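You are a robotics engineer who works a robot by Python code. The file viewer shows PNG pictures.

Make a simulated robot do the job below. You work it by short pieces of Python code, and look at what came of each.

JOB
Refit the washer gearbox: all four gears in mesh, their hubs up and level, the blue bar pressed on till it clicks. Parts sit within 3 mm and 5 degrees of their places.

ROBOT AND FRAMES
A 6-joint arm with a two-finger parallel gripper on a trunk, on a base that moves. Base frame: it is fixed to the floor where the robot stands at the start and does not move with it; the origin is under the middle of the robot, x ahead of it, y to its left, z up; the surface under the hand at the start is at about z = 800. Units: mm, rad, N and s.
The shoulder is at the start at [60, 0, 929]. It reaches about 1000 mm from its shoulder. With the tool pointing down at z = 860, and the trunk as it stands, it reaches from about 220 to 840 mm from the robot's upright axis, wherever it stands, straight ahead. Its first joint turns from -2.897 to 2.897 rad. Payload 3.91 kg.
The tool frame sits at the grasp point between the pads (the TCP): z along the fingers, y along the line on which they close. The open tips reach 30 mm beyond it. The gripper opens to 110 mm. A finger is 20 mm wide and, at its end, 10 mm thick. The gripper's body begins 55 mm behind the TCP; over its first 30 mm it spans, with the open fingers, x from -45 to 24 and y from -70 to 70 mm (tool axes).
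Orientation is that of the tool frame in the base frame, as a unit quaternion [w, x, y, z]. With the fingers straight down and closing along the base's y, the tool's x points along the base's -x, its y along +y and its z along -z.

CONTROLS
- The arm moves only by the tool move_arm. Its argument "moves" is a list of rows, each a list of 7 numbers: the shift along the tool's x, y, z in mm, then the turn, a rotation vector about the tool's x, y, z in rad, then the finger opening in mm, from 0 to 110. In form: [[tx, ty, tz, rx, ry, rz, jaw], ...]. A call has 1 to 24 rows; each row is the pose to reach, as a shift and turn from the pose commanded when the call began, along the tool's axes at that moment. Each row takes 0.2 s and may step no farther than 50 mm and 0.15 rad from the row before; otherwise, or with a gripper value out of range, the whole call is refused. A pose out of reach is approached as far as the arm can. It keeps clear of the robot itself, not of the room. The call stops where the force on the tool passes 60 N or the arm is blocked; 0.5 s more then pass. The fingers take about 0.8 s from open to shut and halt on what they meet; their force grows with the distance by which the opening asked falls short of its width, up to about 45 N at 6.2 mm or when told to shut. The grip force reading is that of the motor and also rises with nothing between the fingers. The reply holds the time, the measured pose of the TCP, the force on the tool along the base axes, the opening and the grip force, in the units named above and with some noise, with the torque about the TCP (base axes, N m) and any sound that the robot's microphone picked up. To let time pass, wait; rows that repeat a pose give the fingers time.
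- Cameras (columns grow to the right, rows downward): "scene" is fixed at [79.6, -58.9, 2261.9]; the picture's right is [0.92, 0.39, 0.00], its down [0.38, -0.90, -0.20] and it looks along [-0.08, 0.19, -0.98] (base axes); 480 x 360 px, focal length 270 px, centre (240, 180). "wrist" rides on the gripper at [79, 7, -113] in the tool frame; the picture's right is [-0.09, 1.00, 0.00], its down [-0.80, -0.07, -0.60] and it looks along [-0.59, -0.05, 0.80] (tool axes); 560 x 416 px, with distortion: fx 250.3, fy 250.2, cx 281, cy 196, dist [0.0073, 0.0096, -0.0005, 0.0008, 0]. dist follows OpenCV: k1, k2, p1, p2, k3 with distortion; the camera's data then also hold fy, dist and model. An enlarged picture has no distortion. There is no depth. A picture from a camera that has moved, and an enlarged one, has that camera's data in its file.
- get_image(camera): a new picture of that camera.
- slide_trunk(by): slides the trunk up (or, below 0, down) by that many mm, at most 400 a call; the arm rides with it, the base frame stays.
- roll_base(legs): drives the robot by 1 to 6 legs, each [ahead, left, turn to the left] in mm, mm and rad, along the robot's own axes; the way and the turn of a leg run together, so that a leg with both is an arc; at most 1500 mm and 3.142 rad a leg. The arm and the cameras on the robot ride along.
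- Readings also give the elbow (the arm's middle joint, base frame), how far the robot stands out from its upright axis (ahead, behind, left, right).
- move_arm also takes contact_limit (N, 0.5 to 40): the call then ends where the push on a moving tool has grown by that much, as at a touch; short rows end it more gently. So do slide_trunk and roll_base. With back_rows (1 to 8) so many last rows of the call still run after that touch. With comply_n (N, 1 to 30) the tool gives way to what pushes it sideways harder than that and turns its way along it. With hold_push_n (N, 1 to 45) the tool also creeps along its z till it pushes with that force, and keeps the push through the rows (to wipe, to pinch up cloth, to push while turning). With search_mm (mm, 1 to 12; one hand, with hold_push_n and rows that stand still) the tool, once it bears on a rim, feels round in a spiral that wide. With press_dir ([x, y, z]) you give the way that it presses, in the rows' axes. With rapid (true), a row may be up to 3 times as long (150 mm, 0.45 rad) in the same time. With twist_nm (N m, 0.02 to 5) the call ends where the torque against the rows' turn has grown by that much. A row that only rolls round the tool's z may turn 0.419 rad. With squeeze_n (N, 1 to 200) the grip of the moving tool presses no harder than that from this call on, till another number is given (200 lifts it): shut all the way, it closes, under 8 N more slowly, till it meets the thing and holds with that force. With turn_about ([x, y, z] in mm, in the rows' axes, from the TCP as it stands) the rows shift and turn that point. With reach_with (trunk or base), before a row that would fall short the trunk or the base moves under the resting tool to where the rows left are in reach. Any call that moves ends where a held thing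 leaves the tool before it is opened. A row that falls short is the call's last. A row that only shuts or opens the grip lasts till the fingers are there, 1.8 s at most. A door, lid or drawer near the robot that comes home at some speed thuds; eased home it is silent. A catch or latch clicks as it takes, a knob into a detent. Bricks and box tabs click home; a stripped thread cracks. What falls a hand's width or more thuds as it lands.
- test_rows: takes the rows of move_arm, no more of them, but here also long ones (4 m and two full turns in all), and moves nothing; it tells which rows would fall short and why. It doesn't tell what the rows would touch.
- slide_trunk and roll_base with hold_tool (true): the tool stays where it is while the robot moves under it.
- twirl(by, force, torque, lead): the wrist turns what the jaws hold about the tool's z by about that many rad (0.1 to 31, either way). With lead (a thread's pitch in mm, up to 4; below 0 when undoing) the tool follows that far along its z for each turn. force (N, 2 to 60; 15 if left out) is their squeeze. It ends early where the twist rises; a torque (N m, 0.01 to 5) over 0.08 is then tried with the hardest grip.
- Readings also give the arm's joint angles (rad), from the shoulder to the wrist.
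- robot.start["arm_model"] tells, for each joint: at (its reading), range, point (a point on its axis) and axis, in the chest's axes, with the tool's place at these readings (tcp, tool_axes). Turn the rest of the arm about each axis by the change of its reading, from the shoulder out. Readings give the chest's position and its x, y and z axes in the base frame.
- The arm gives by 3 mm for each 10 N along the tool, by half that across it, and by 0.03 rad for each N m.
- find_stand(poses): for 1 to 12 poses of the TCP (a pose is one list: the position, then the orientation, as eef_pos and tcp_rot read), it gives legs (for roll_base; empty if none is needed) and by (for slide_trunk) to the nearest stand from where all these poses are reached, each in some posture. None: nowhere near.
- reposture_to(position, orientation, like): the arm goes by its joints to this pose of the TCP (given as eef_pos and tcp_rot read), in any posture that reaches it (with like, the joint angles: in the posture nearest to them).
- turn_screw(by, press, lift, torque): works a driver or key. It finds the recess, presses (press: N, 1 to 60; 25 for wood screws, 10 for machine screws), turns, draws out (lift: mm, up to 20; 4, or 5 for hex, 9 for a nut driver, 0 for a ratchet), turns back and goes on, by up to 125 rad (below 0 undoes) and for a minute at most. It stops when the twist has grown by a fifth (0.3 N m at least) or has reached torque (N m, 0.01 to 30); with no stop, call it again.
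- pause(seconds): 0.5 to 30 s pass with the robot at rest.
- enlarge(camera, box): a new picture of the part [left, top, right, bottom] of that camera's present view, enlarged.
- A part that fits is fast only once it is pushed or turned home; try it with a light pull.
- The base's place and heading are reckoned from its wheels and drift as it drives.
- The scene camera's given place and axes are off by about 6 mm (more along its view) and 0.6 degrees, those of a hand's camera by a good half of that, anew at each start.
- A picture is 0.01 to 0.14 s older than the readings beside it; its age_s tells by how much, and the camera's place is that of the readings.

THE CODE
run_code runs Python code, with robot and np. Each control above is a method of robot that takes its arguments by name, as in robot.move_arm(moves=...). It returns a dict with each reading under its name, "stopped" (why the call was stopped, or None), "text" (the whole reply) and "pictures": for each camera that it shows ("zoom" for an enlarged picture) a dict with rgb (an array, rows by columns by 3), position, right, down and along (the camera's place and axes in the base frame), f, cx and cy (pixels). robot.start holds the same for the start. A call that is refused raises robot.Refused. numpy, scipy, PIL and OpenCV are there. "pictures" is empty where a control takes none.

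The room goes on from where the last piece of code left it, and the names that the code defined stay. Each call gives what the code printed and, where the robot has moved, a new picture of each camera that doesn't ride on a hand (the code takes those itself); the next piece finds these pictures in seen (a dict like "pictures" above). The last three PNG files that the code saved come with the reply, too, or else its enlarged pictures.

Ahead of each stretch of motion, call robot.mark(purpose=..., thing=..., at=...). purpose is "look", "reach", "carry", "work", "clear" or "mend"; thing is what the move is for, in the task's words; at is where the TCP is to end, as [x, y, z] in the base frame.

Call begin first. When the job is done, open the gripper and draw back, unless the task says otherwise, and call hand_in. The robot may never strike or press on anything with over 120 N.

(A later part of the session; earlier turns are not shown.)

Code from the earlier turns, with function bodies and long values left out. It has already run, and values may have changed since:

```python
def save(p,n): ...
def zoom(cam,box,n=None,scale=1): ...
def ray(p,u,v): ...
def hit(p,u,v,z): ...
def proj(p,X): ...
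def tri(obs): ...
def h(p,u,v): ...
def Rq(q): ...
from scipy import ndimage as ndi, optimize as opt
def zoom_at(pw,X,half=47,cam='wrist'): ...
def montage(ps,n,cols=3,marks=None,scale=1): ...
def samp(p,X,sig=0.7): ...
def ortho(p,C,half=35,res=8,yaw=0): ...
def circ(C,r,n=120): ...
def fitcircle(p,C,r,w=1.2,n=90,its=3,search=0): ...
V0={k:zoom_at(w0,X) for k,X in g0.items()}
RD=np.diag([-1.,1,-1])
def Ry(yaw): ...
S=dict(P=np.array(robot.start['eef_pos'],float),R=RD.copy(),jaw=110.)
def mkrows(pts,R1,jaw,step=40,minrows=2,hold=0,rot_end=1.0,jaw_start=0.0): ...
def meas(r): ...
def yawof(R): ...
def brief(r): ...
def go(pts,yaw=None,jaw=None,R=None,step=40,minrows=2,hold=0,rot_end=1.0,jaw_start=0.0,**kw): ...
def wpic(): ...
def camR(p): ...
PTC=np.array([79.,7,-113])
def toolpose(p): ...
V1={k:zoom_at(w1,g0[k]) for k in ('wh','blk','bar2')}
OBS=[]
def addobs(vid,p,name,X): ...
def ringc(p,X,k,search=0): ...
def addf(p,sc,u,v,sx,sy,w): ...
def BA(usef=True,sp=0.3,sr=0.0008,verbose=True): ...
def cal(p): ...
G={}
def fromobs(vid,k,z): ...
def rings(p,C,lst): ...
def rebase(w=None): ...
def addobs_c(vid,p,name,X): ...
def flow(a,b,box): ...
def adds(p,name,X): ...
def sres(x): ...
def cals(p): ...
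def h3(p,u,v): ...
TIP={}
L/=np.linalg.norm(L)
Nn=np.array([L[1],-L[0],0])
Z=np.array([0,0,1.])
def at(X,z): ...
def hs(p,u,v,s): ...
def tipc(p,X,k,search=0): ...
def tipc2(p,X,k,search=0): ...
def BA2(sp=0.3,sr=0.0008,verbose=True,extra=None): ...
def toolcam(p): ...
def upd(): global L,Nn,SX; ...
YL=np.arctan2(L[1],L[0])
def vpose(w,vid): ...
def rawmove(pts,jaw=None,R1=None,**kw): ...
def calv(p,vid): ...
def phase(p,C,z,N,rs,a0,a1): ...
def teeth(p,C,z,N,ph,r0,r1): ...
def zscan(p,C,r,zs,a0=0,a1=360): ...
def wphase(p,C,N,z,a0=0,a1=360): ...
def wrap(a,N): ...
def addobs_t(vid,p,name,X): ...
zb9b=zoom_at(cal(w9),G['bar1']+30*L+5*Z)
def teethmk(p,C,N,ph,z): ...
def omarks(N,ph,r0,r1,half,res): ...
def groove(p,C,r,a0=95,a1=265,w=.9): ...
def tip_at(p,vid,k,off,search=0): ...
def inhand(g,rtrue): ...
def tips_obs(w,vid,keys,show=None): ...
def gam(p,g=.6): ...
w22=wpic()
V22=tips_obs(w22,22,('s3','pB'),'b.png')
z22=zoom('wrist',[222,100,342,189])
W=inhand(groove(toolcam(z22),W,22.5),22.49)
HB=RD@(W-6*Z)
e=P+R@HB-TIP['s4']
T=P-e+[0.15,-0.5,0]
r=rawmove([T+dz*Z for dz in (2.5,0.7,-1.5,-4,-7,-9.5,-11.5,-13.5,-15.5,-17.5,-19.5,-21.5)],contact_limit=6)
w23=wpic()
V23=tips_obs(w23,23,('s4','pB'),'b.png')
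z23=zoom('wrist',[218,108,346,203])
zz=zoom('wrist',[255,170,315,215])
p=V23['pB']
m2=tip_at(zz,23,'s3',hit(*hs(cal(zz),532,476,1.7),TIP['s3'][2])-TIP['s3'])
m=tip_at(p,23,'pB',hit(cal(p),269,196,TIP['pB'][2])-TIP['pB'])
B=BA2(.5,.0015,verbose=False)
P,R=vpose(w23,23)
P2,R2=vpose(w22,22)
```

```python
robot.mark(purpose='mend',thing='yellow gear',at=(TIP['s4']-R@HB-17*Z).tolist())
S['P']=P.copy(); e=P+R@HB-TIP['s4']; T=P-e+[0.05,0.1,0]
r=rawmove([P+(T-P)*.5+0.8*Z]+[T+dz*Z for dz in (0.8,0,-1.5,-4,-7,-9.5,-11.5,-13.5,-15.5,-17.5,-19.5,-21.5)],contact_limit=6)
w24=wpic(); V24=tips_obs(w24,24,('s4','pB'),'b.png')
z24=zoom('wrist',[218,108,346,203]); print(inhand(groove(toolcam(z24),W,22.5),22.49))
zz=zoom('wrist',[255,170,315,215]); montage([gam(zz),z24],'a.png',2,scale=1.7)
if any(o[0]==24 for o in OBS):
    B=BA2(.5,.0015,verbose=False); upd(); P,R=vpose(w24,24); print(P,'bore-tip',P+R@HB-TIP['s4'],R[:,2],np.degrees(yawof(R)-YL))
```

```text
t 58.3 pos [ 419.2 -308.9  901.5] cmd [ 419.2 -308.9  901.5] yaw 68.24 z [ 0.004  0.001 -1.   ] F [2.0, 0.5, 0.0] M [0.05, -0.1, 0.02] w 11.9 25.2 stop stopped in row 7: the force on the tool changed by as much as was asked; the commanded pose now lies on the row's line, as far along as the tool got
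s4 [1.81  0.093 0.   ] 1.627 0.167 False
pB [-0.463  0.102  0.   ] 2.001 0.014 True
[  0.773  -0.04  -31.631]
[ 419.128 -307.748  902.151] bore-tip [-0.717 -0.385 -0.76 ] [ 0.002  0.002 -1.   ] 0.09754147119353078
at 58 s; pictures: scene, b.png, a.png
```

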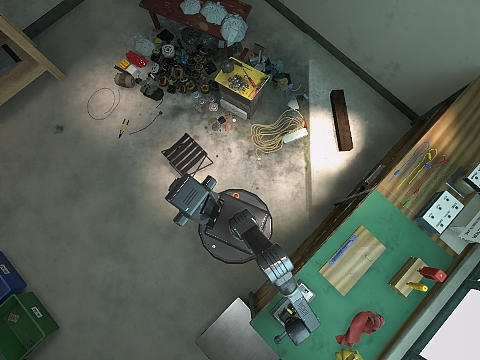

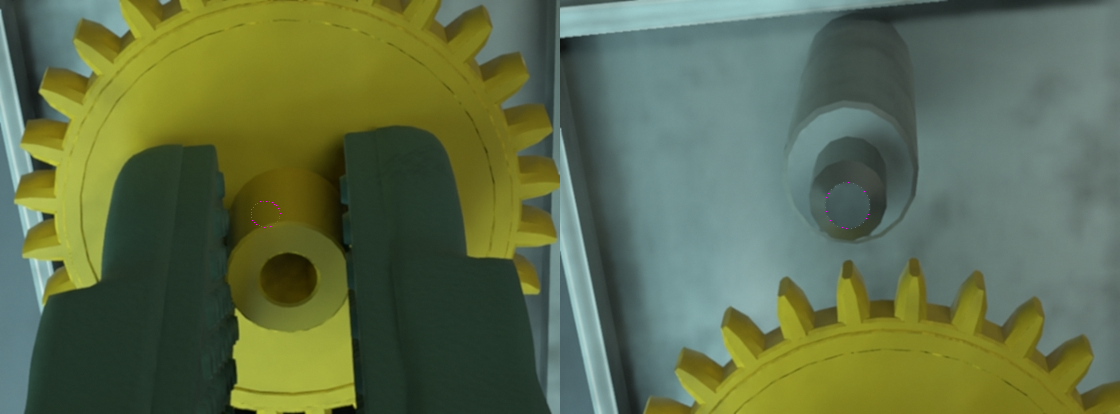

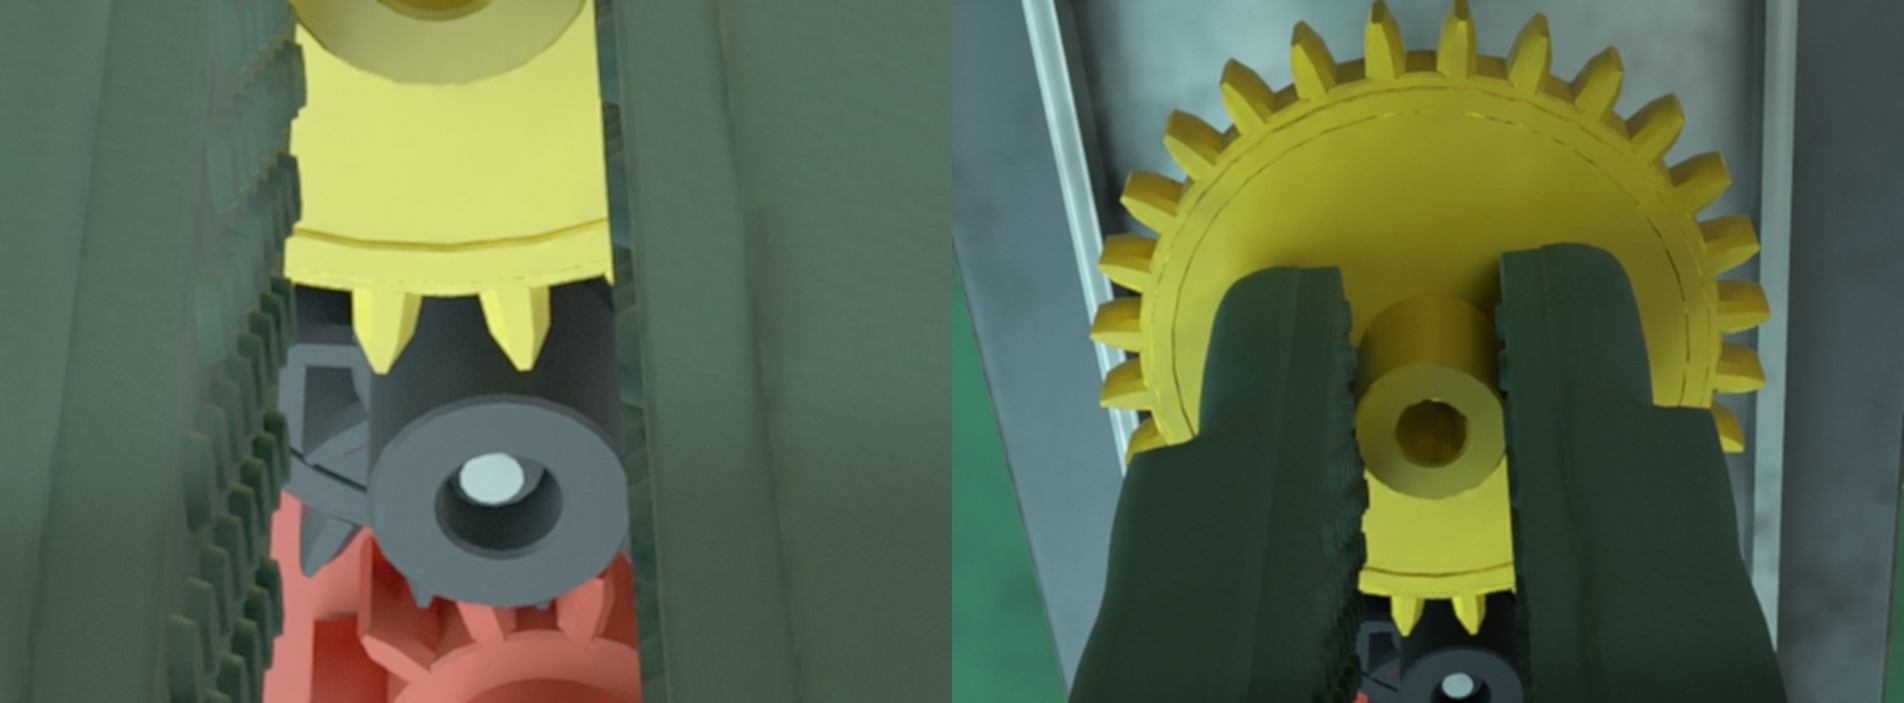

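```python
m2=tip_at(zz,24,'s3',hit(*hs(cal(zz),491,478,1.7),TIP['s3'][2])-TIP['s3'])
B=BA2(.5,.0015,verbose=False); upd(); P,R=vpose(w24,24); e=P+R@HB-TIP['s4']; print(P,'bore-tip',e)
assert np.linalg.norm(e[:2])<1.4
S['P']=P.copy(); T=P-e+[0.25,0.1,0]
r=rawmove([T+dz*Z for dz in (-.8,-1.5,-3,-5,-7,-9.5,-11.5,-13.5,-15.5,-17.5,-19.5,-21.5)],contact_limit=7)
w25=wpic(); V25=tips_obs(w25,25,('s4','pB'),'b.png')
z25=zoom('wrist',[218,108,346,203]); print(inhand(groove(toolcam(z25),W,22.5),22.49))
zz=zoom('wrist',[255,170,315,215]); montage([gam(zz),z25],'a.png',2,scale=1.7)
if any(o[0]==25 for o in OBS):
    B=BA2(.5,.0015,verbose=False); upd(); P,R=vpose(w25,25); print(P,'bore-tip',P+R@HB-TIP['s4'],R[:,2],np.degrees(yawof(R)-YL))
```

```text
s3 [-0.248  0.609  0.   ] 1.52250566818403 0.01824038591691779
[ 419.223 -307.644  901.448] bore-tip [-0.633 -0.302 -1.54 ]
t 61.2 pos [ 418.9 -309.5  886.7] cmd [ 418.9 -309.5  886.7] yaw 68.24 z [ 0.003 -0.001 -1.   ] F [-0.9, -0.5, -0.8] M [-0.03, -0.02, -0.02] w 11.9 25.8 stop stopped in row 12: the force on the tool changed by as much as was asked; the commanded pose now lies on the row's line, as far along as the tool got
s4 [ 0.07  -0.737  0.   ] 1.53 0.012 True
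pB [-0.009 -0.884  0.   ] 1.984 0.012 True
[  0.768  -0.028 -31.609]
[ 419.638 -307.72   886.814] bore-tip [ -0.329  -0.325 -16.214] [-0.001  0.001 -1.   ] 0.0531331896178189
at 61 s; pictures: scene, b.png, a.png
```

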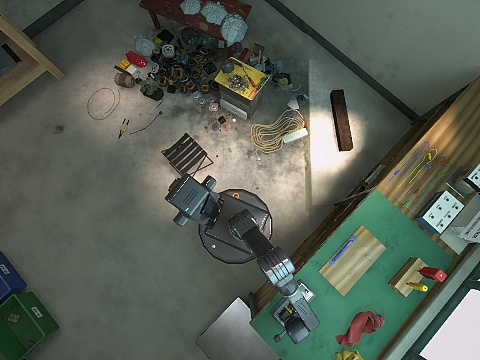

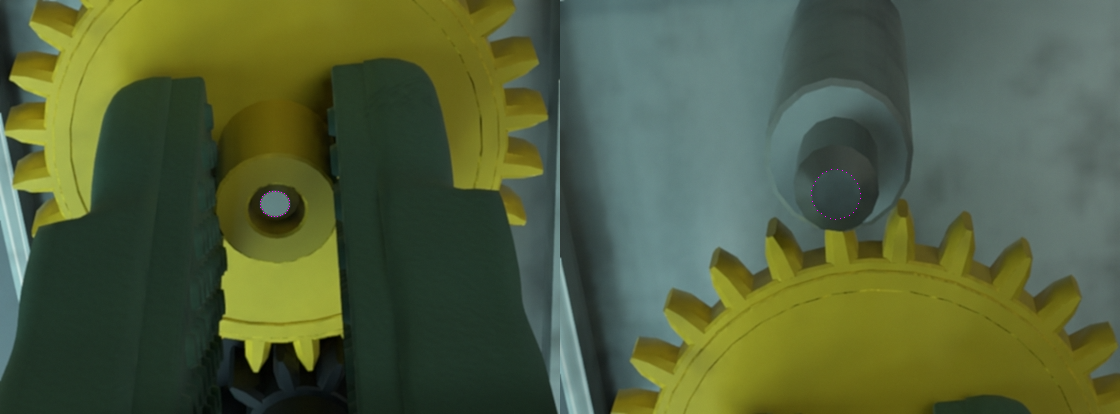

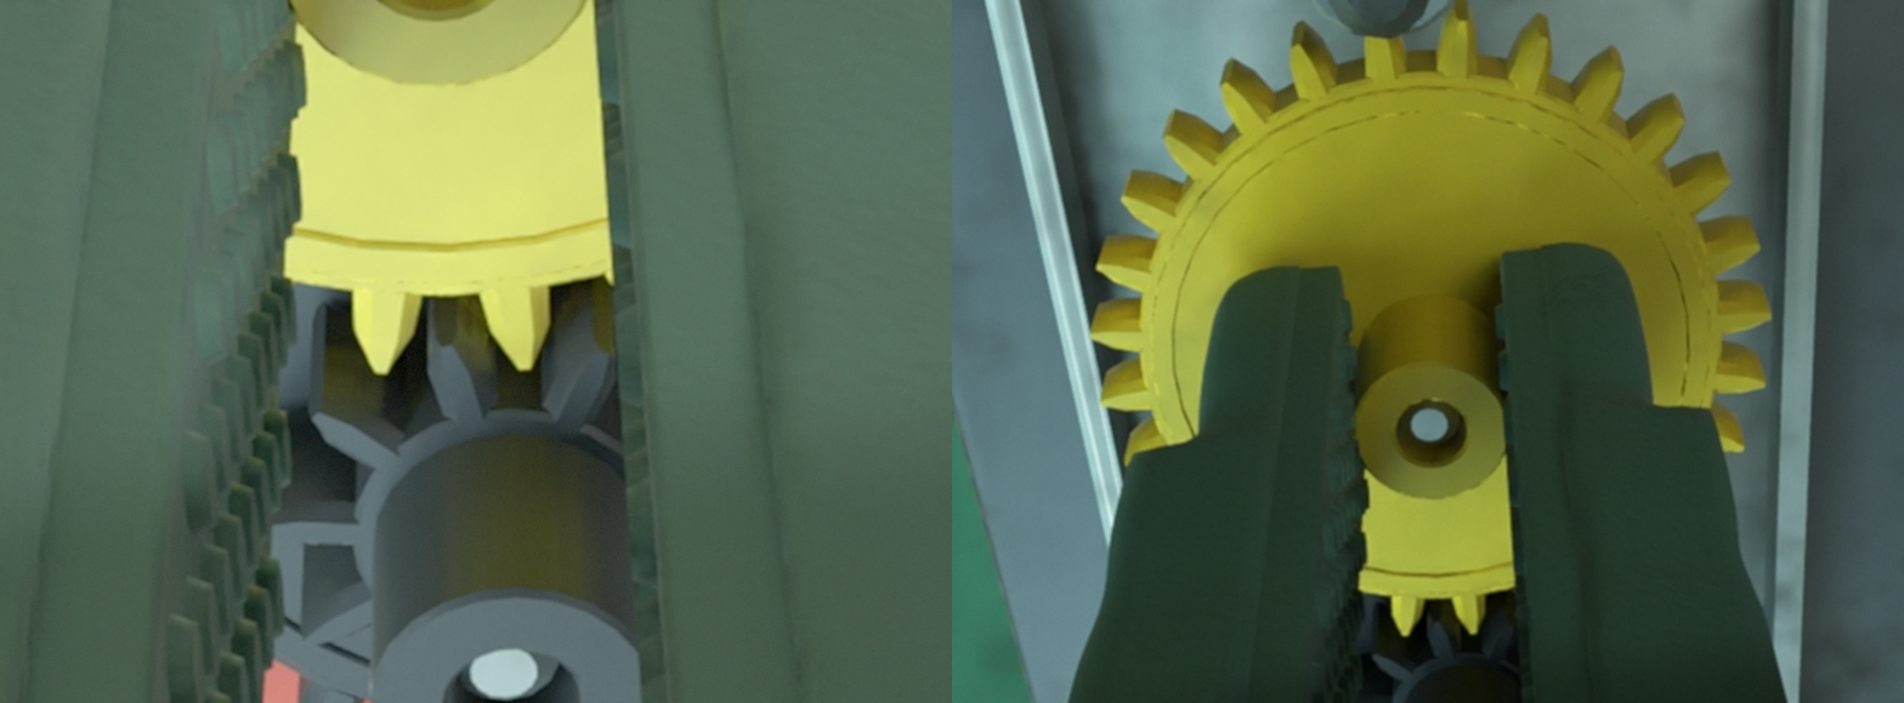

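```python
S['P']=vpose(w25,25)[0]
robot.mark(purpose='clear',thing='yellow gear',at=(S['P']+40*Z).tolist())
r=rawmove([S['P']],jaw=32)
w26=wpic(); V26=tips_obs(w26,26,('s3','s4','pB'))
B=BA2(.5,.0015,verbose=False); upd(); print(vpose(w26,26)[0])
z26=zoom('wrist',[214,104,350,205]); z26b=zoom('wrist',[180,20,380,170])
C,info=ringc(calv(z26,26),TIP['s4']+1.5*Z,'yel',search=1); print(C-TIP['s4'],np.array(info))
Yg,rg,e=groove(calv(z26,26),at(C,C[2]-12),22.5,165,335); print(Yg-TIP['s4'],rg,e)
print(TIP,G)
Lb=G['bar2']-G['bar1']; Lb/=np.linalg.norm(Lb); Nb=np.array([Lb[1],-Lb[0],0]); Cb=(G['bar1']+G['bar2'])/2; print(Cb,np.degrees(np.arctan2(Lb[1],Lb[0])),np.degrees(np.arctan2(L[1],L[0])))
def boxpts(C,l,n,hl,hw,z0,z1):
    out=[]
    for z in (z0,z1):
        for s in (-1,1):
            out+=[C+l*a+n*s*hw+z*Z for a in np.linspace(-hl,hl,500)]+[C+l*s*hl+n*a+z*Z for a in np.linspace(-hw,hw,50)]
    return np.array(out)
ps=[calv(zb9b,9),calv(V1['bar2'],1),calv(V0['bar1'],0),calv(V0['bar2'],0)]
montage(ps,'b.png',2,[proj(p,boxpts(Cb,Lb,Nb,70,5,0,12)) for p in ps],scale=1.7); montage([w26,z26],'a.png',2,scale=1.5)
```

```text
t 62.1 pos [ 417.3 -308.8  885.9] cmd [ 419.638 -307.72   886.814] yaw 68.40 z [ 0.  0. -1.] F [-0.2, -0.6, 0.3] M [-0.01, 0.0, -0.01] w 32.0 0.0 stop None
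s3 [-1.383  0.074  0.   ] 1.504 0.027 True
s4 [-1.338 -0.001  0.   ] 1.519 0.013 True
pB [-1.261  0.028  0.   ] 1.983 0.011 True
[ 418.758 -307.941  885.894]
[-0.316 -0.076  1.5  ] [6.34  2.951 0.053 0.022 0.297]
[ -0.499  -0.432 -10.5  ] 22.445479187597776 0.040444554549941
{'pA': array([ 474.745, -170.73 ,  878.42 ]), 's1': array([ 460.956, -205.044,  865.423]), 's2': array([ 447.356, -238.964,  865.426]), 's3': array([ 434.518, -270.886,  865.415]), 's4': array([ 420.161, -306.654,  865.428]), 'pB': array([ 405.452, -343.3  ,  878.417])} {'wh': array([717.963, 181.18 , 854.705]), 'blk': array([653.553, 121.955, 838.339]), 'bar2': array([620.508, 174.663, 816.865]), 'red': array([633.691,  39.633, 846.536]), 'yel': array([627.861, -63.637, 830.094]), 'bar1': array([550.438,   2.41 , 816.868])}
[585.473  88.536 816.866] 67.86439620436747 68.12290301875119
at 62 s; pictures: scene, b.png, a.png
```

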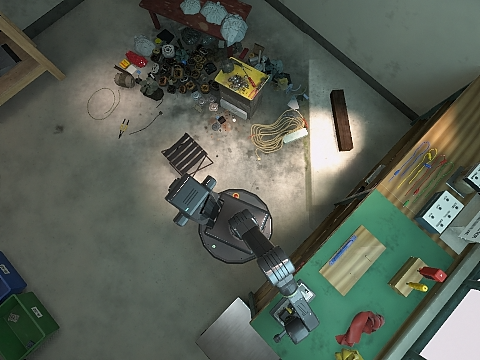

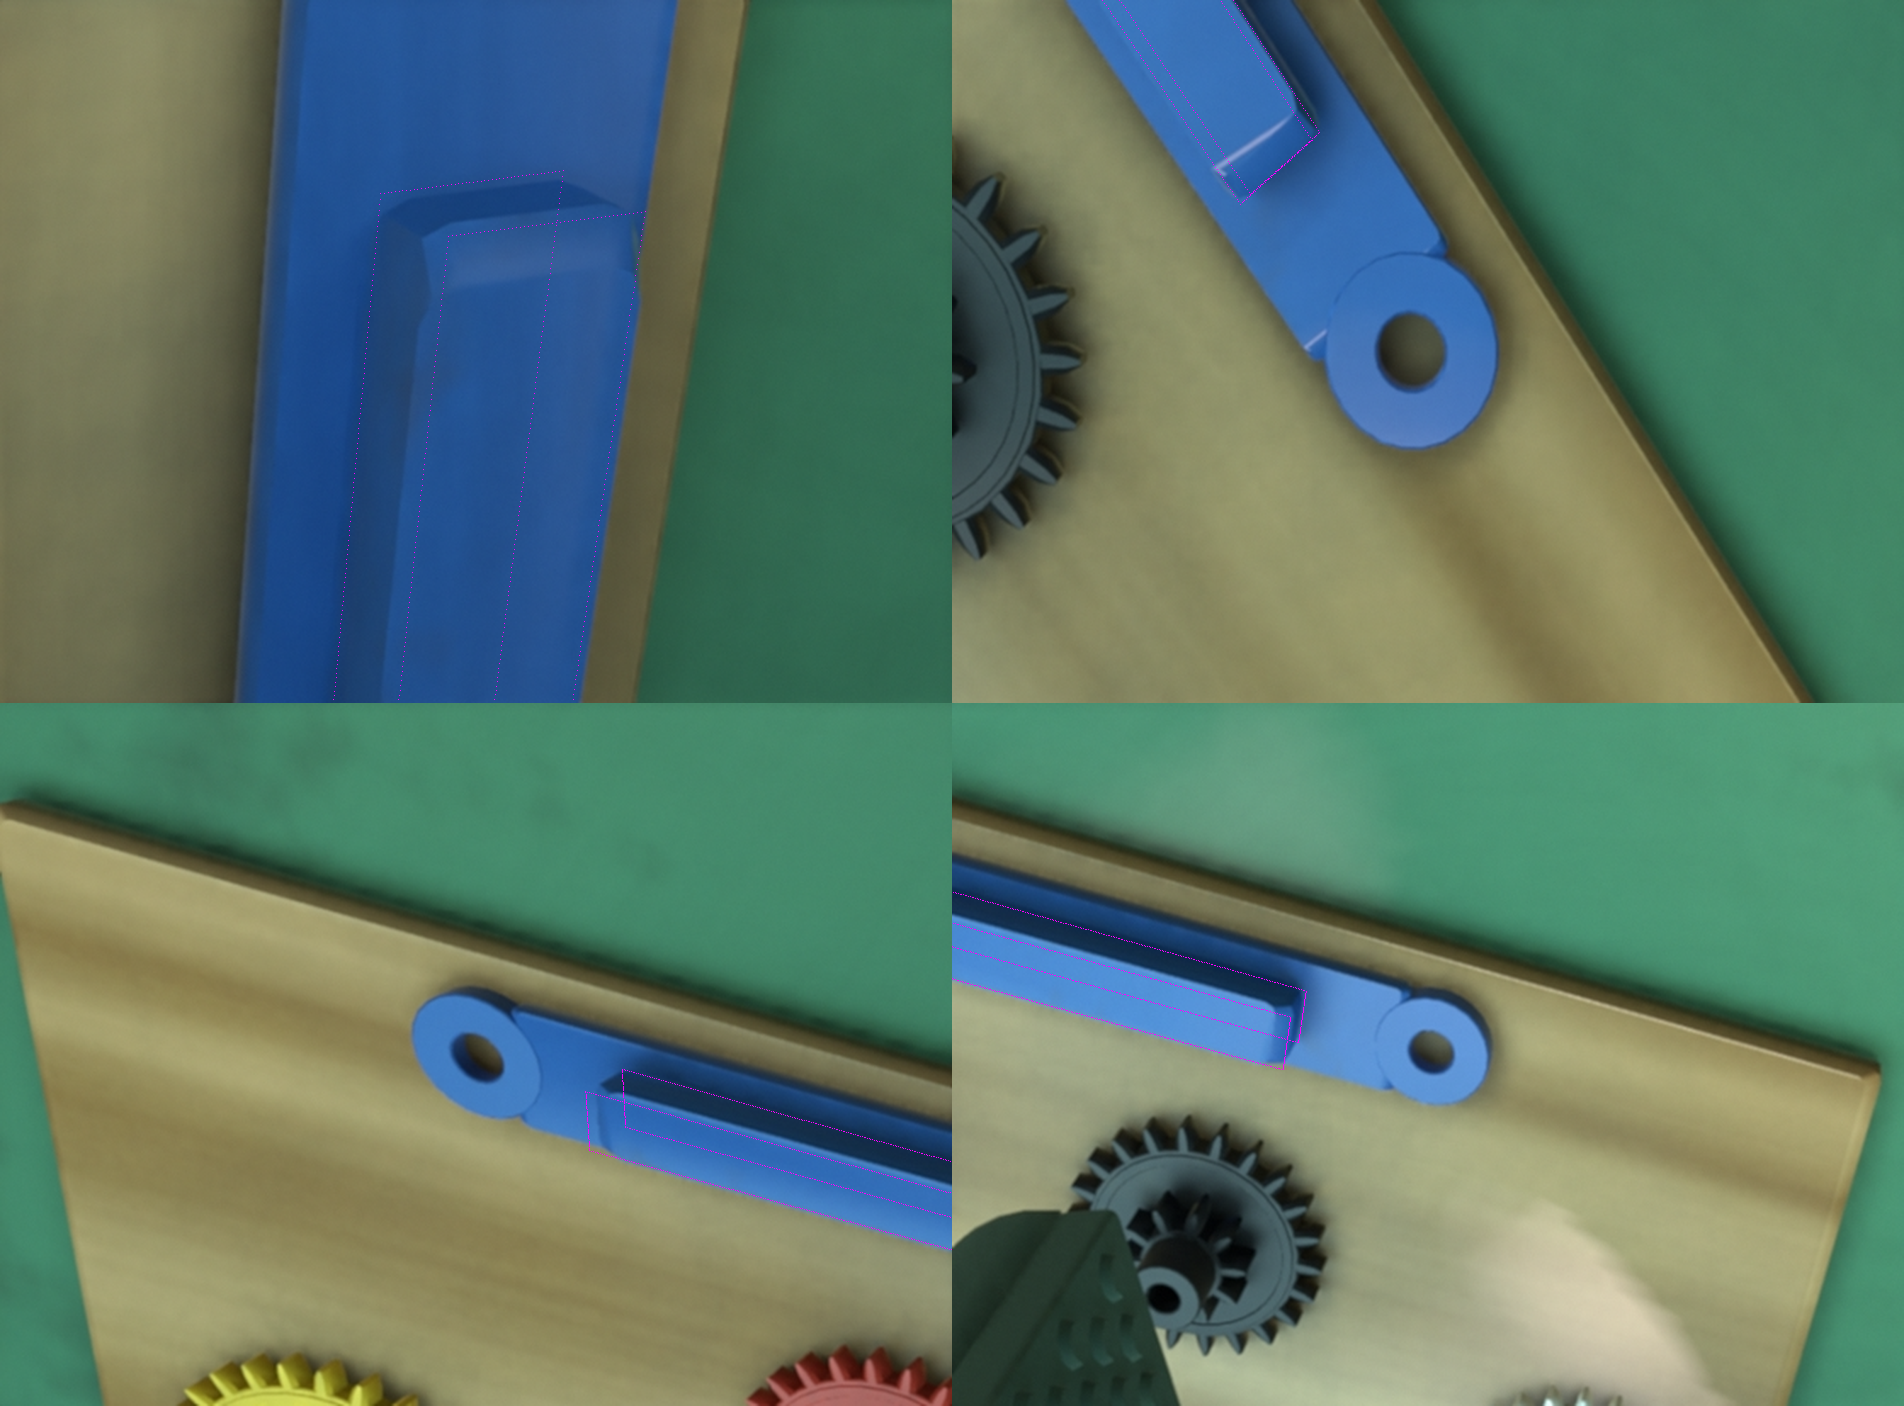

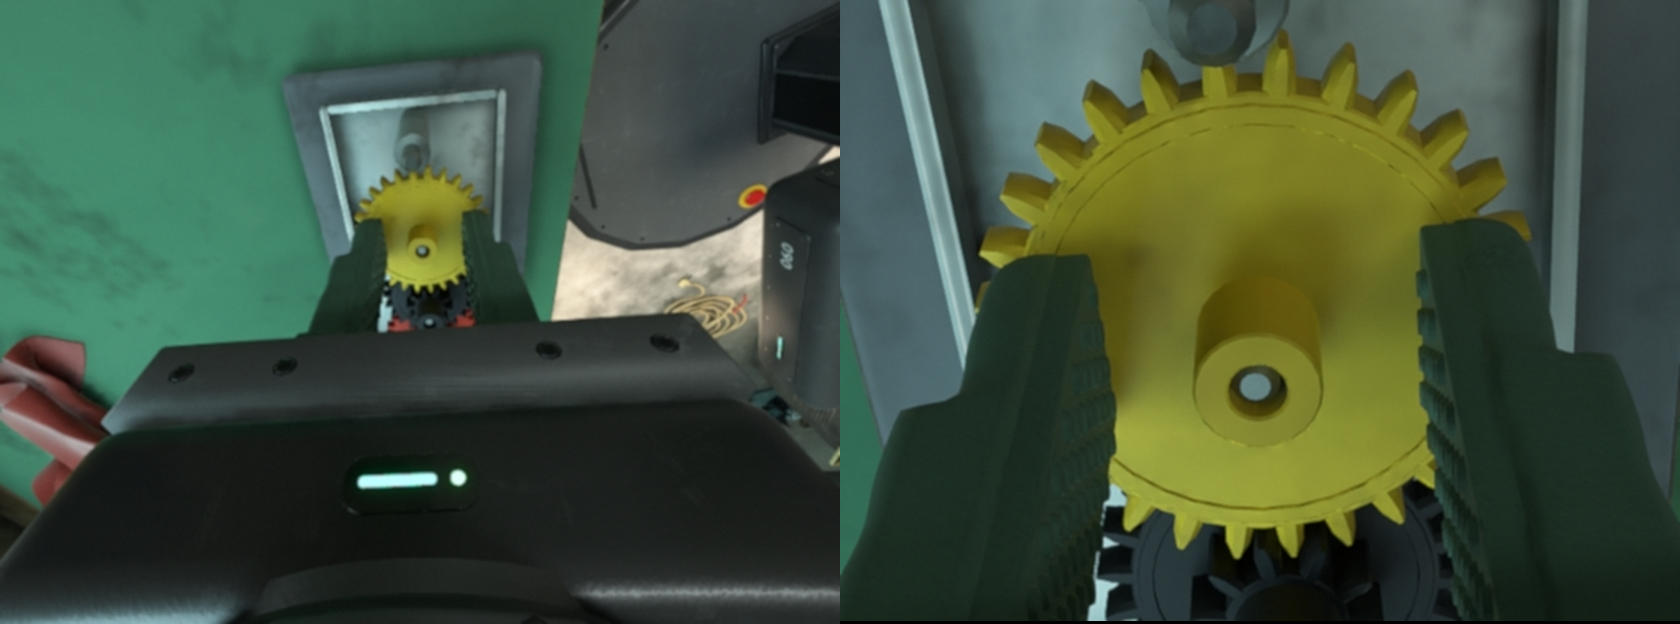

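```python
S['P']=vpose(w26,26)[0]; YB=np.arctan2(Lb[1],Lb[0]); YL=np.arctan2(L[1],L[0])
T=Cb+32*Z; P=S['P'].copy()
robot.mark(purpose='reach',thing='blue bar',at=T.tolist())
r=go([at(P,910),at(P+(T-P)*.12,935),at(P+(T-P)*.55,940),at(P+(T-P)*.96,895),at(T,870),T],yaw=YB,jaw=30,step=30,rot_end=.7)
w27=wpic(); P,R=toolpose(w27); print(P,np.degrees(yawof(R)),R.T@(Cb-P))
def barviews(): return [zoom('wrist',b) for b in ([215,0,335,89],[220,60,340,149],[225,130,345,219])]
z27=barviews()
X_,Y_=np.array([1.,0,0]),np.array([0,1.,0])
montage([w27]+z27,'a.png',2,[None]+[proj(toolcam(p),np.r_[boxpts(np.array([0,0,-32.]),X_,Y_,69.5,5,0,12),boxpts(np.array([0,0,-32.]),X_,Y_,85,10,0,0)]) for p in z27],scale=1.6)
sH=zoom('scene',[266,281,326,326]); montage([sH],'b.png',1,scale=2.5)
```

```text
t 66.7 pos [586.1  88.3 847.7] cmd [585.473  88.536 848.866] yaw 67.98 z [ 0.001 -0.002 -1.   ] F [0.6, 0.7, 0.4] M [-0.01, 0.0, 0.01] w 32.0 0.1 stop None
[586.7    88.998 848.809] 67.8883986893298 [ 0.972  0.983 31.94 ]
at 67 s; pictures: scene, a.png, b.png
```

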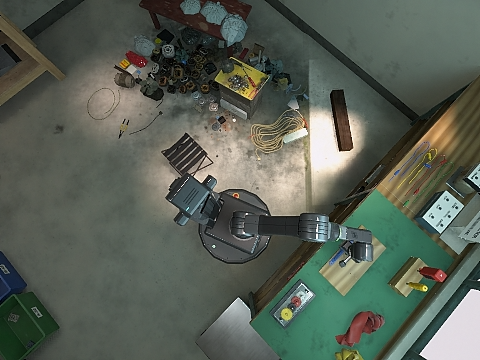

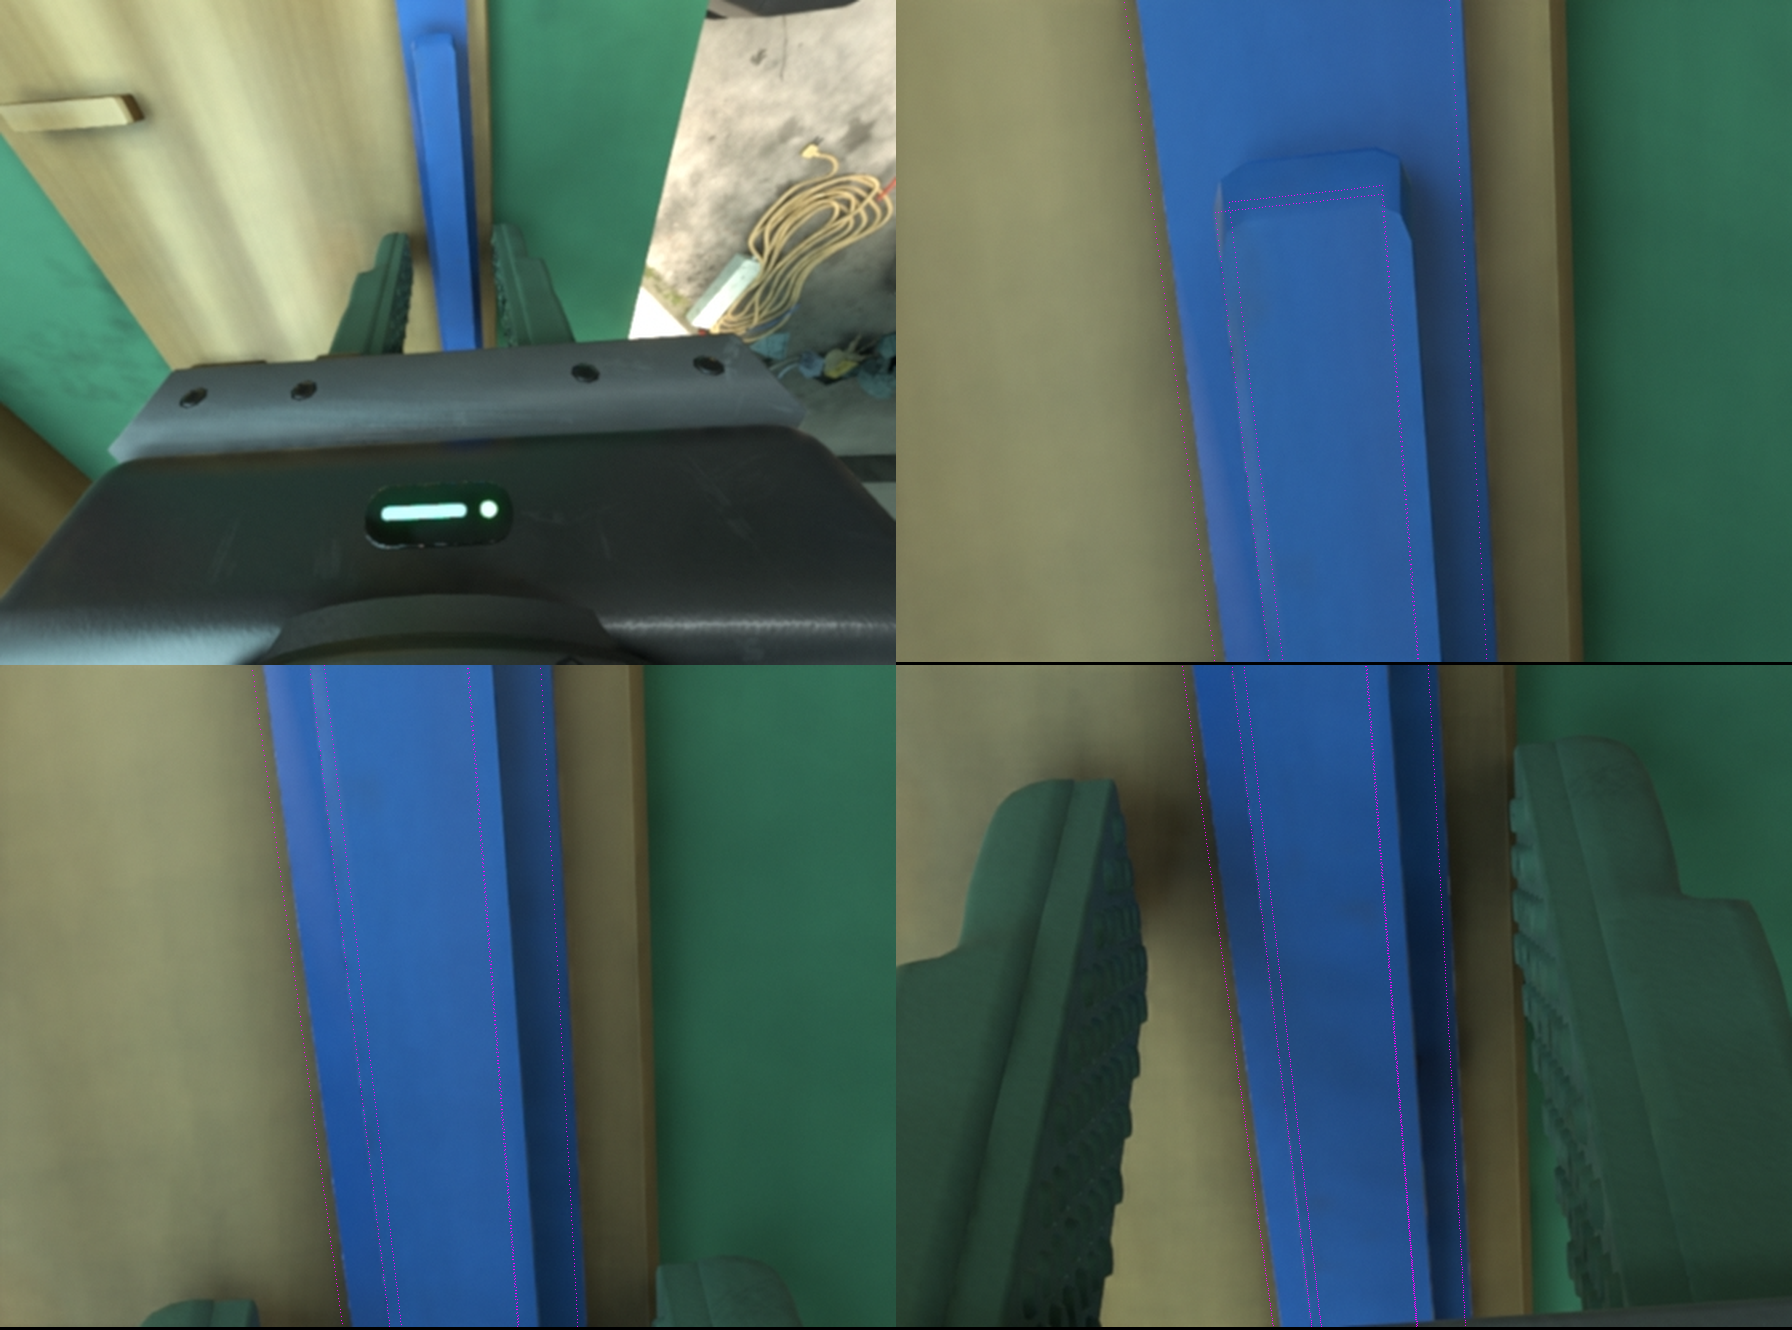

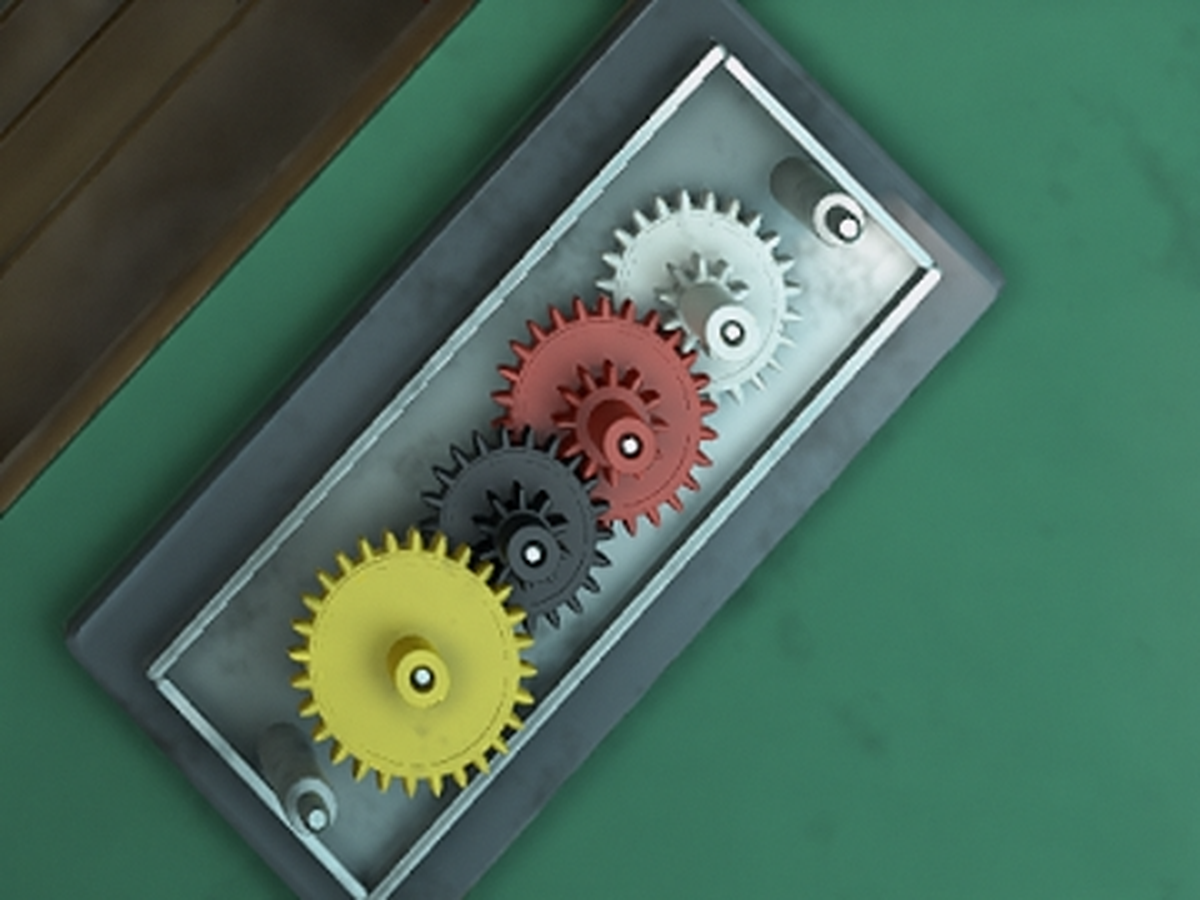

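```python
d=np.array([1.0,.5,0.2])
r=robot.move_arm(moves=[d.tolist()+[0,0,0,26],d.tolist()+[0,0,0,0]],squeeze_n=200); S['P']=S['P']+S['R']@d; S['jaw']=0; brief(r)
z28=barviews(); print(toolpose(z28[0])[0])
def blue(I): return (I[...,2]-I[...,0])/(I.sum(-1)+1)
def barfit(zs,z0=-32.):
    E={-1:[],1:[]}
    for p,xs in ((zs[0],np.arange(-76,-42,1.)),(zs[1],np.arange(-52,-16,1.))):
        p=toolcam(p)
        for s in (-1,1):
            ys=np.linspace(8,12.5,91); X=np.stack(np.broadcast_arrays(xs[:,None],s*ys[None],z0),-1); I=samp(p,X)
            Gd=-ndi.gaussian_filter1d(blue(I),2,axis=1,order=1,mode='nearest'); E[s]+=list(zip(xs,s*ys[Gd.argmax(1)]))
    c=RD@(PTC+B['dt'])
    def res(x):
        out=[]
        for s in (-1,1):
            Q=np.c_[np.array(E[s]),np.full(len(E[s]),z0)]; zz=x[2]+x[3]*Q[:,0]; Q=c+(Q-c)*((zz-c[2])/(z0-c[2]))[:,None]; out+=list(Q[:,1]-(x[0]+x[1]*Q[:,0]+s*10))
        return out
    f=opt.least_squares(res,[0,0,z0,0],loss='cauchy',f_scale=.05)
    xs=np.linspace(-74,-66,161); ys=f.x[0]-70*f.x[1]+np.linspace(-3.5,3.5,15); I=samp(toolcam(zs[0]),np.stack(np.broadcast_arrays(xs[:,None],ys[None],z0+2),-1)).mean(1).sum(-1)
    Gd=ndi.gaussian_filter1d(I,2,order=1,mode='nearest')
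    print('y0 %.2f yaw %.4f z %.2f pitch %.4f'%tuple(f.x),'res',np.median(abs(f.fun)),'rib end',xs[Gd.argmin()],xs[Gd.argmax()]); return f.x,xs[Gd.argmin()]
barfit(z27); bf,xe=barfit(z28)
montage(z28,'a.png',3,[proj(toolcam(p),np.r_[boxpts(np.array([xe+69.9,bf[0],-32.]),X_,Y_,69.9,6,2,2),boxpts(np.array([0,bf[0],-32.]),X_,Y_,85,10,0,0)]) for p in z28],scale=1.2)
```

```text
t 67.6 pos [584.4  88.4 848.1] cmd [584.633  87.798 848.666] yaw 67.98 z [ 0.001 -0.002 -1.   ] F [0.6, -0.1, -0.4] M [-0.03, -0.02, -0.02] w 10.8 45.4 stop None
[586.235  88.086 848.786]
y0 0.74 yaw -0.0006 z -32.51 pitch -0.0134 res 0.014931564447816292 rib end -71.7 -71.4
y0 -0.05 yaw -0.0006 z -32.97 pitch -0.0093 res 0.014176697129559379 rib end -70.35 -70.0
at 68 s; pictures: scene
```

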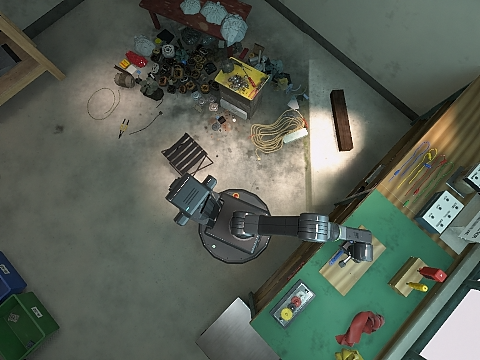

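```python
HB=RD@np.array([xe+69.9,bf[0],-36.8]); R1=Ry(YL+.0006); MID=(TIP['pA']+TIP['pB'])/2
T=MID+5*Z-R1@HB; S['P']=Cb-S['R']@(RD@np.array([xe+69.9,bf[0],-32.])); P=S['P'].copy(); print(P)
robot.mark(purpose='carry',thing='blue bar',at=(T-15*Z).tolist())
r=go([at(P,872),at(P+(T-P)*.12,915),at(P+(T-P)*.5,950),at(P+(T-P)*.96,937),T],R=R1,step=24)
w29=wpic(); P,R=toolpose(w29); print(P,np.degrees(yawof(R)-YL),R[2,:2],P+R@HB-MID)
z29=barviews(); bf,xe=barfit(z29)
zy=zoom('wrist',[200,0,350,111])
def groove2(p,C,r,arcs,w=.9):
    C=np.array(C,float); t=np.radians(np.concatenate([np.linspace(a,b,80) for a,b in arcs])); e=np.stack([np.cos(t),np.sin(t),0*t],1)
    g=np.arange(-2.5,2.51,.2); a,b=np.meshgrid(g,g); Cs=C+np.stack([a,b,0*a],-1).reshape(-1,3)
    I=[samp(p,Cs[:,None]+e*(r+dr)).sum(-1) for dr in (-.4,0,.4)]; C=Cs[np.argmax(np.clip(I[0]+I[2]-2*I[1],-20,20).mean(1))]
    for it in range(2):
        s=np.linspace(r-w,r+w,81); I=samp(p,C+e[:,None]*s[None,:,None]).sum(-1); Gd=ndi.gaussian_filter1d(I,5,axis=1,order=2,mode='nearest'); k=Gd[:,8:-8].argmax(1)+8; Q=C+e*s[k][:,None]
        f=opt.least_squares(lambda x:np.linalg.norm(Q[:,:2]-x[:2],axis=1)-x[2],[C[0],C[1],r],loss='cauchy',f_scale=.08); C[:2]=f.x[:2]; r=f.x[2]
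    return C,r,float(np.median(abs(f.fun)))
arcs=[(68+40,68+140),(68+220,68+320)]
g=groove2(cal(zy),Yg,22.47,arcs); print(g[0]-Yg,g[1:])
montage([w29,zy],'a.png',2,[None,proj(cal(zy),circ(g[0],g[1],100))],scale=1.6)
sI=zoom('scene',[266,281,326,326]); montage([sI],'b.png',1,scale=2.5)
```

```text
[585.598  88.971 848.866]
t 72.3 pos [ 438.8 -258.7  920.8] cmd [ 440.221 -256.579  920.218] yaw 67.98 z [ 0.001 -0.002 -1.   ] F [-0.5, 0.8, -0.9] M [0.02, -0.01, -0.01] w 10.8 45.6 stop None
[ 439.447 -257.96   920.486] -0.010237943193803877 [-0.002 -0.   ] [-0.741 -1.301  5.266]
y0 -0.09 yaw -0.0007 z -32.46 pitch 0.0220 res 0.04634919086162803 rib end -70.35 -70.0
[-0.276 -0.452  0.   ] (np.float64(22.336202417977518), 0.023235505649614296)
at 72 s; pictures: scene, a.png, b.png
```

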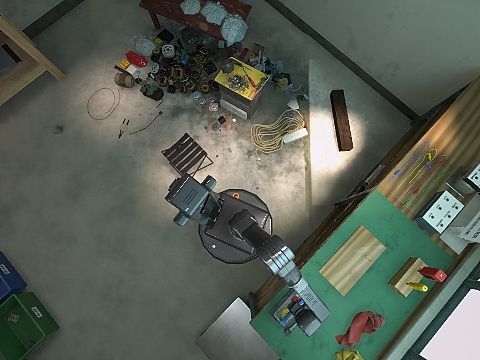

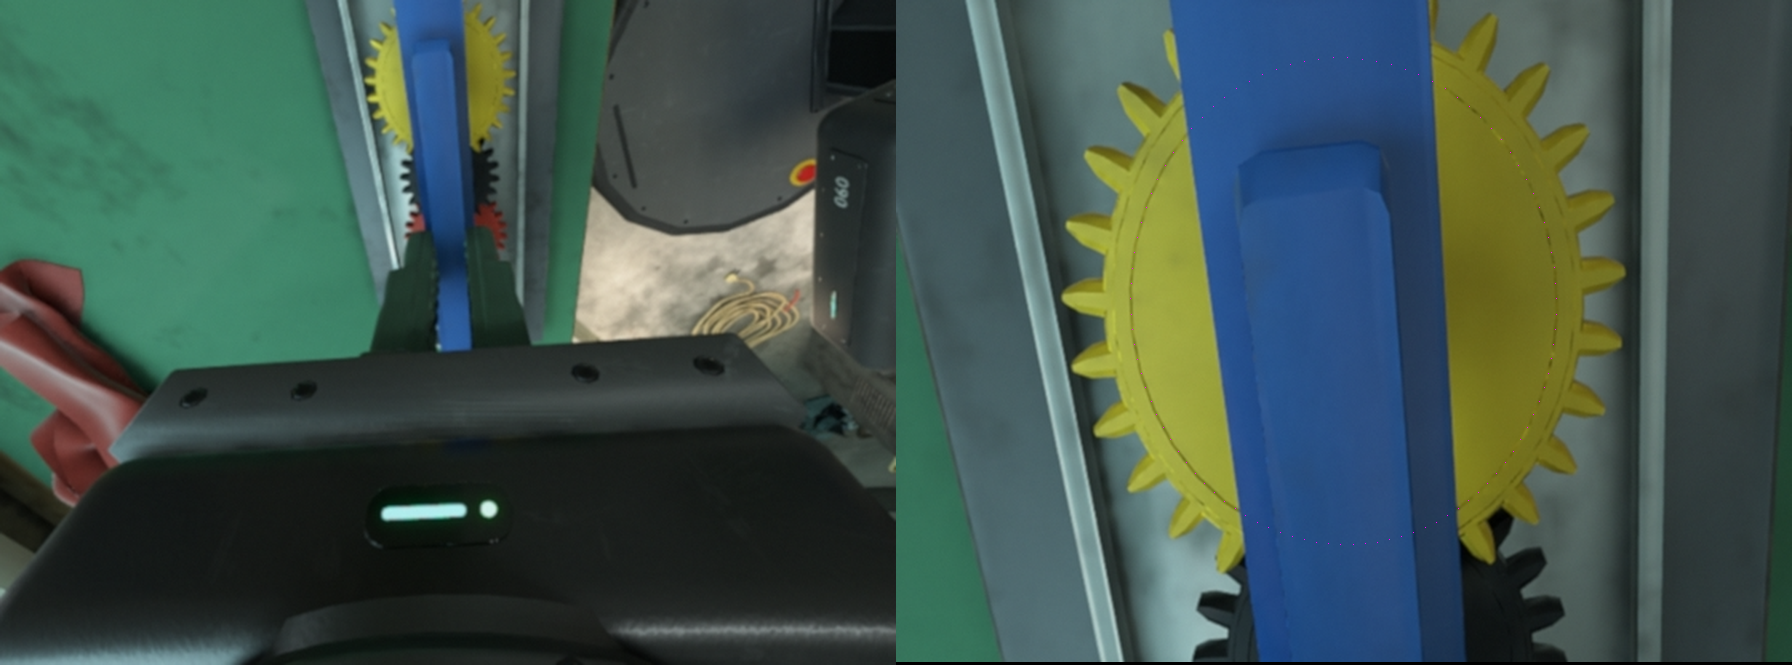

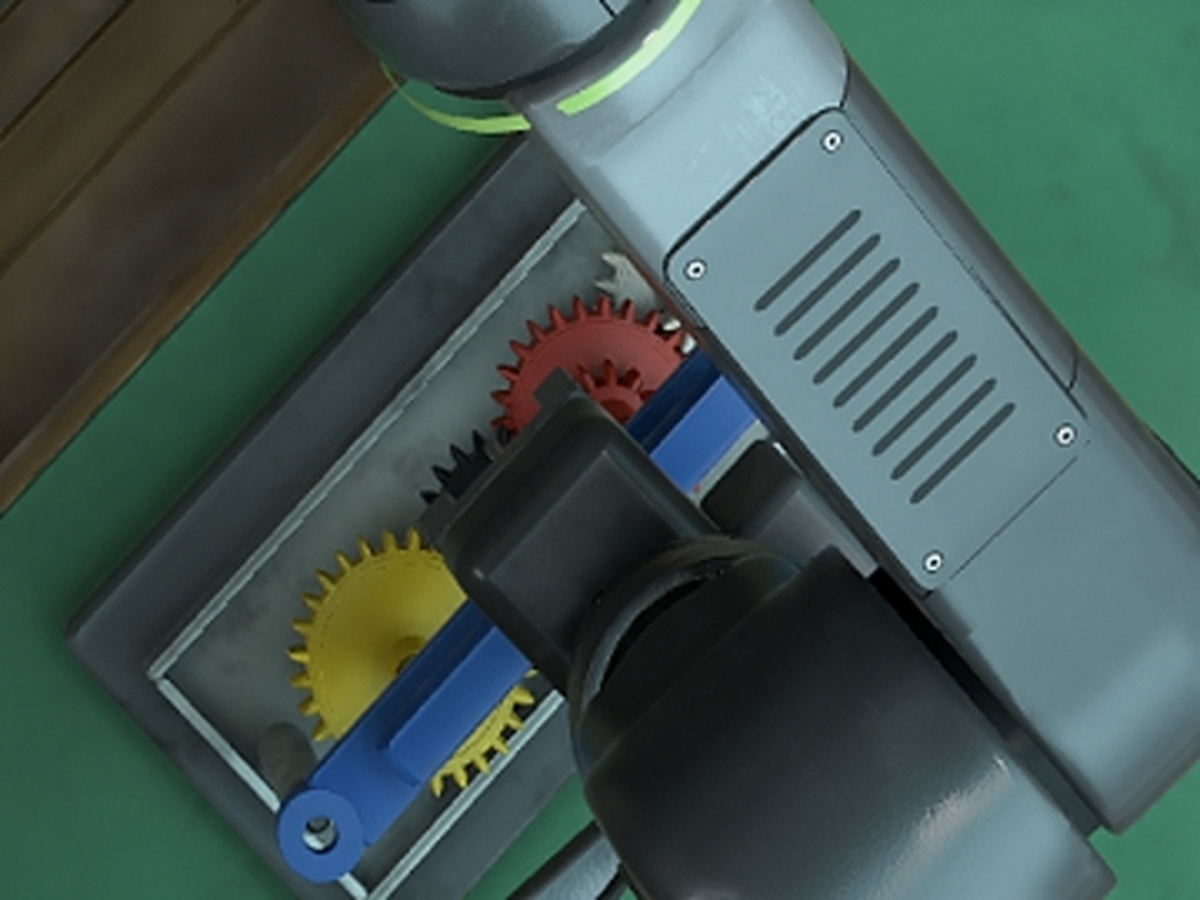

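```python
def barstate(w,zy):
    g=groove2(cal(zy),Yg,22.47,arcs); c=cal(zy)['position']; off=c+(g[0]-c)*22.46/g[1]-Yg
    P,R=toolpose(w); P=P-off; return P,R,P+R@HB-MID
P,R,e=barstate(w29,zy); print('wrist',e)
def holeB(p,z):
    C,r_,e_=fitcircle(cals(p),at(TIP['pB'],z),10,search=3); return C-TIP['pB'],r_,e_
print('scene',holeB(sI,MID[2]+e[2]+4.5))
def wallyaw(p,l0,l1,z=832):
    out=[]
    ls=np.arange(l0,l1,1.)
    for s in (-1,1):
        ns=np.arange(33,47,.05); X=at(MID,z)+ls[:,None,None]*L+s*ns[None,:,None]*Nn; I=samp(p,X).sum(-1); Gd=ndi.gaussian_filter1d(I,3,axis=1,order=1,mode='nearest')
        for sg in (1,-1):
            k0=(sg*Gd).mean(0).argmax(); lo=max(0,k0-15); y=s*ns[lo+(sg*Gd)[:,lo:k0+15].argmax(1)]; c=np.polyfit(ls,y,1); out.append((round(c[1],2),round(-np.degrees(c[0]),3),round(np.std(y-np.polyval(c,ls)),3)))
    return np.array(out)
print(wallyaw(cal(zy),-75,-20)); print(wallyaw(calv(z26b,26),-95,-60))
```

```text
wrist [-0.54  -0.947  6.263]
scene (array([-0.655, -0.671, 10.764]), np.float64(9.935908777935598), 0.10540259299770227)
[[-34.87    0.187   0.017]
 [-37.92    0.21    0.017]
 [ 33.99    0.235   0.018]
 [ 37.16    0.217   0.019]]
[[-34.79    0.018   0.024]
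 [-37.9     0.055   0.023]
 [ 34.55   -0.      0.   ]
 [ 37.66    0.031   0.013]]
at 72 s; pictures: none, as the robot has not moved
```

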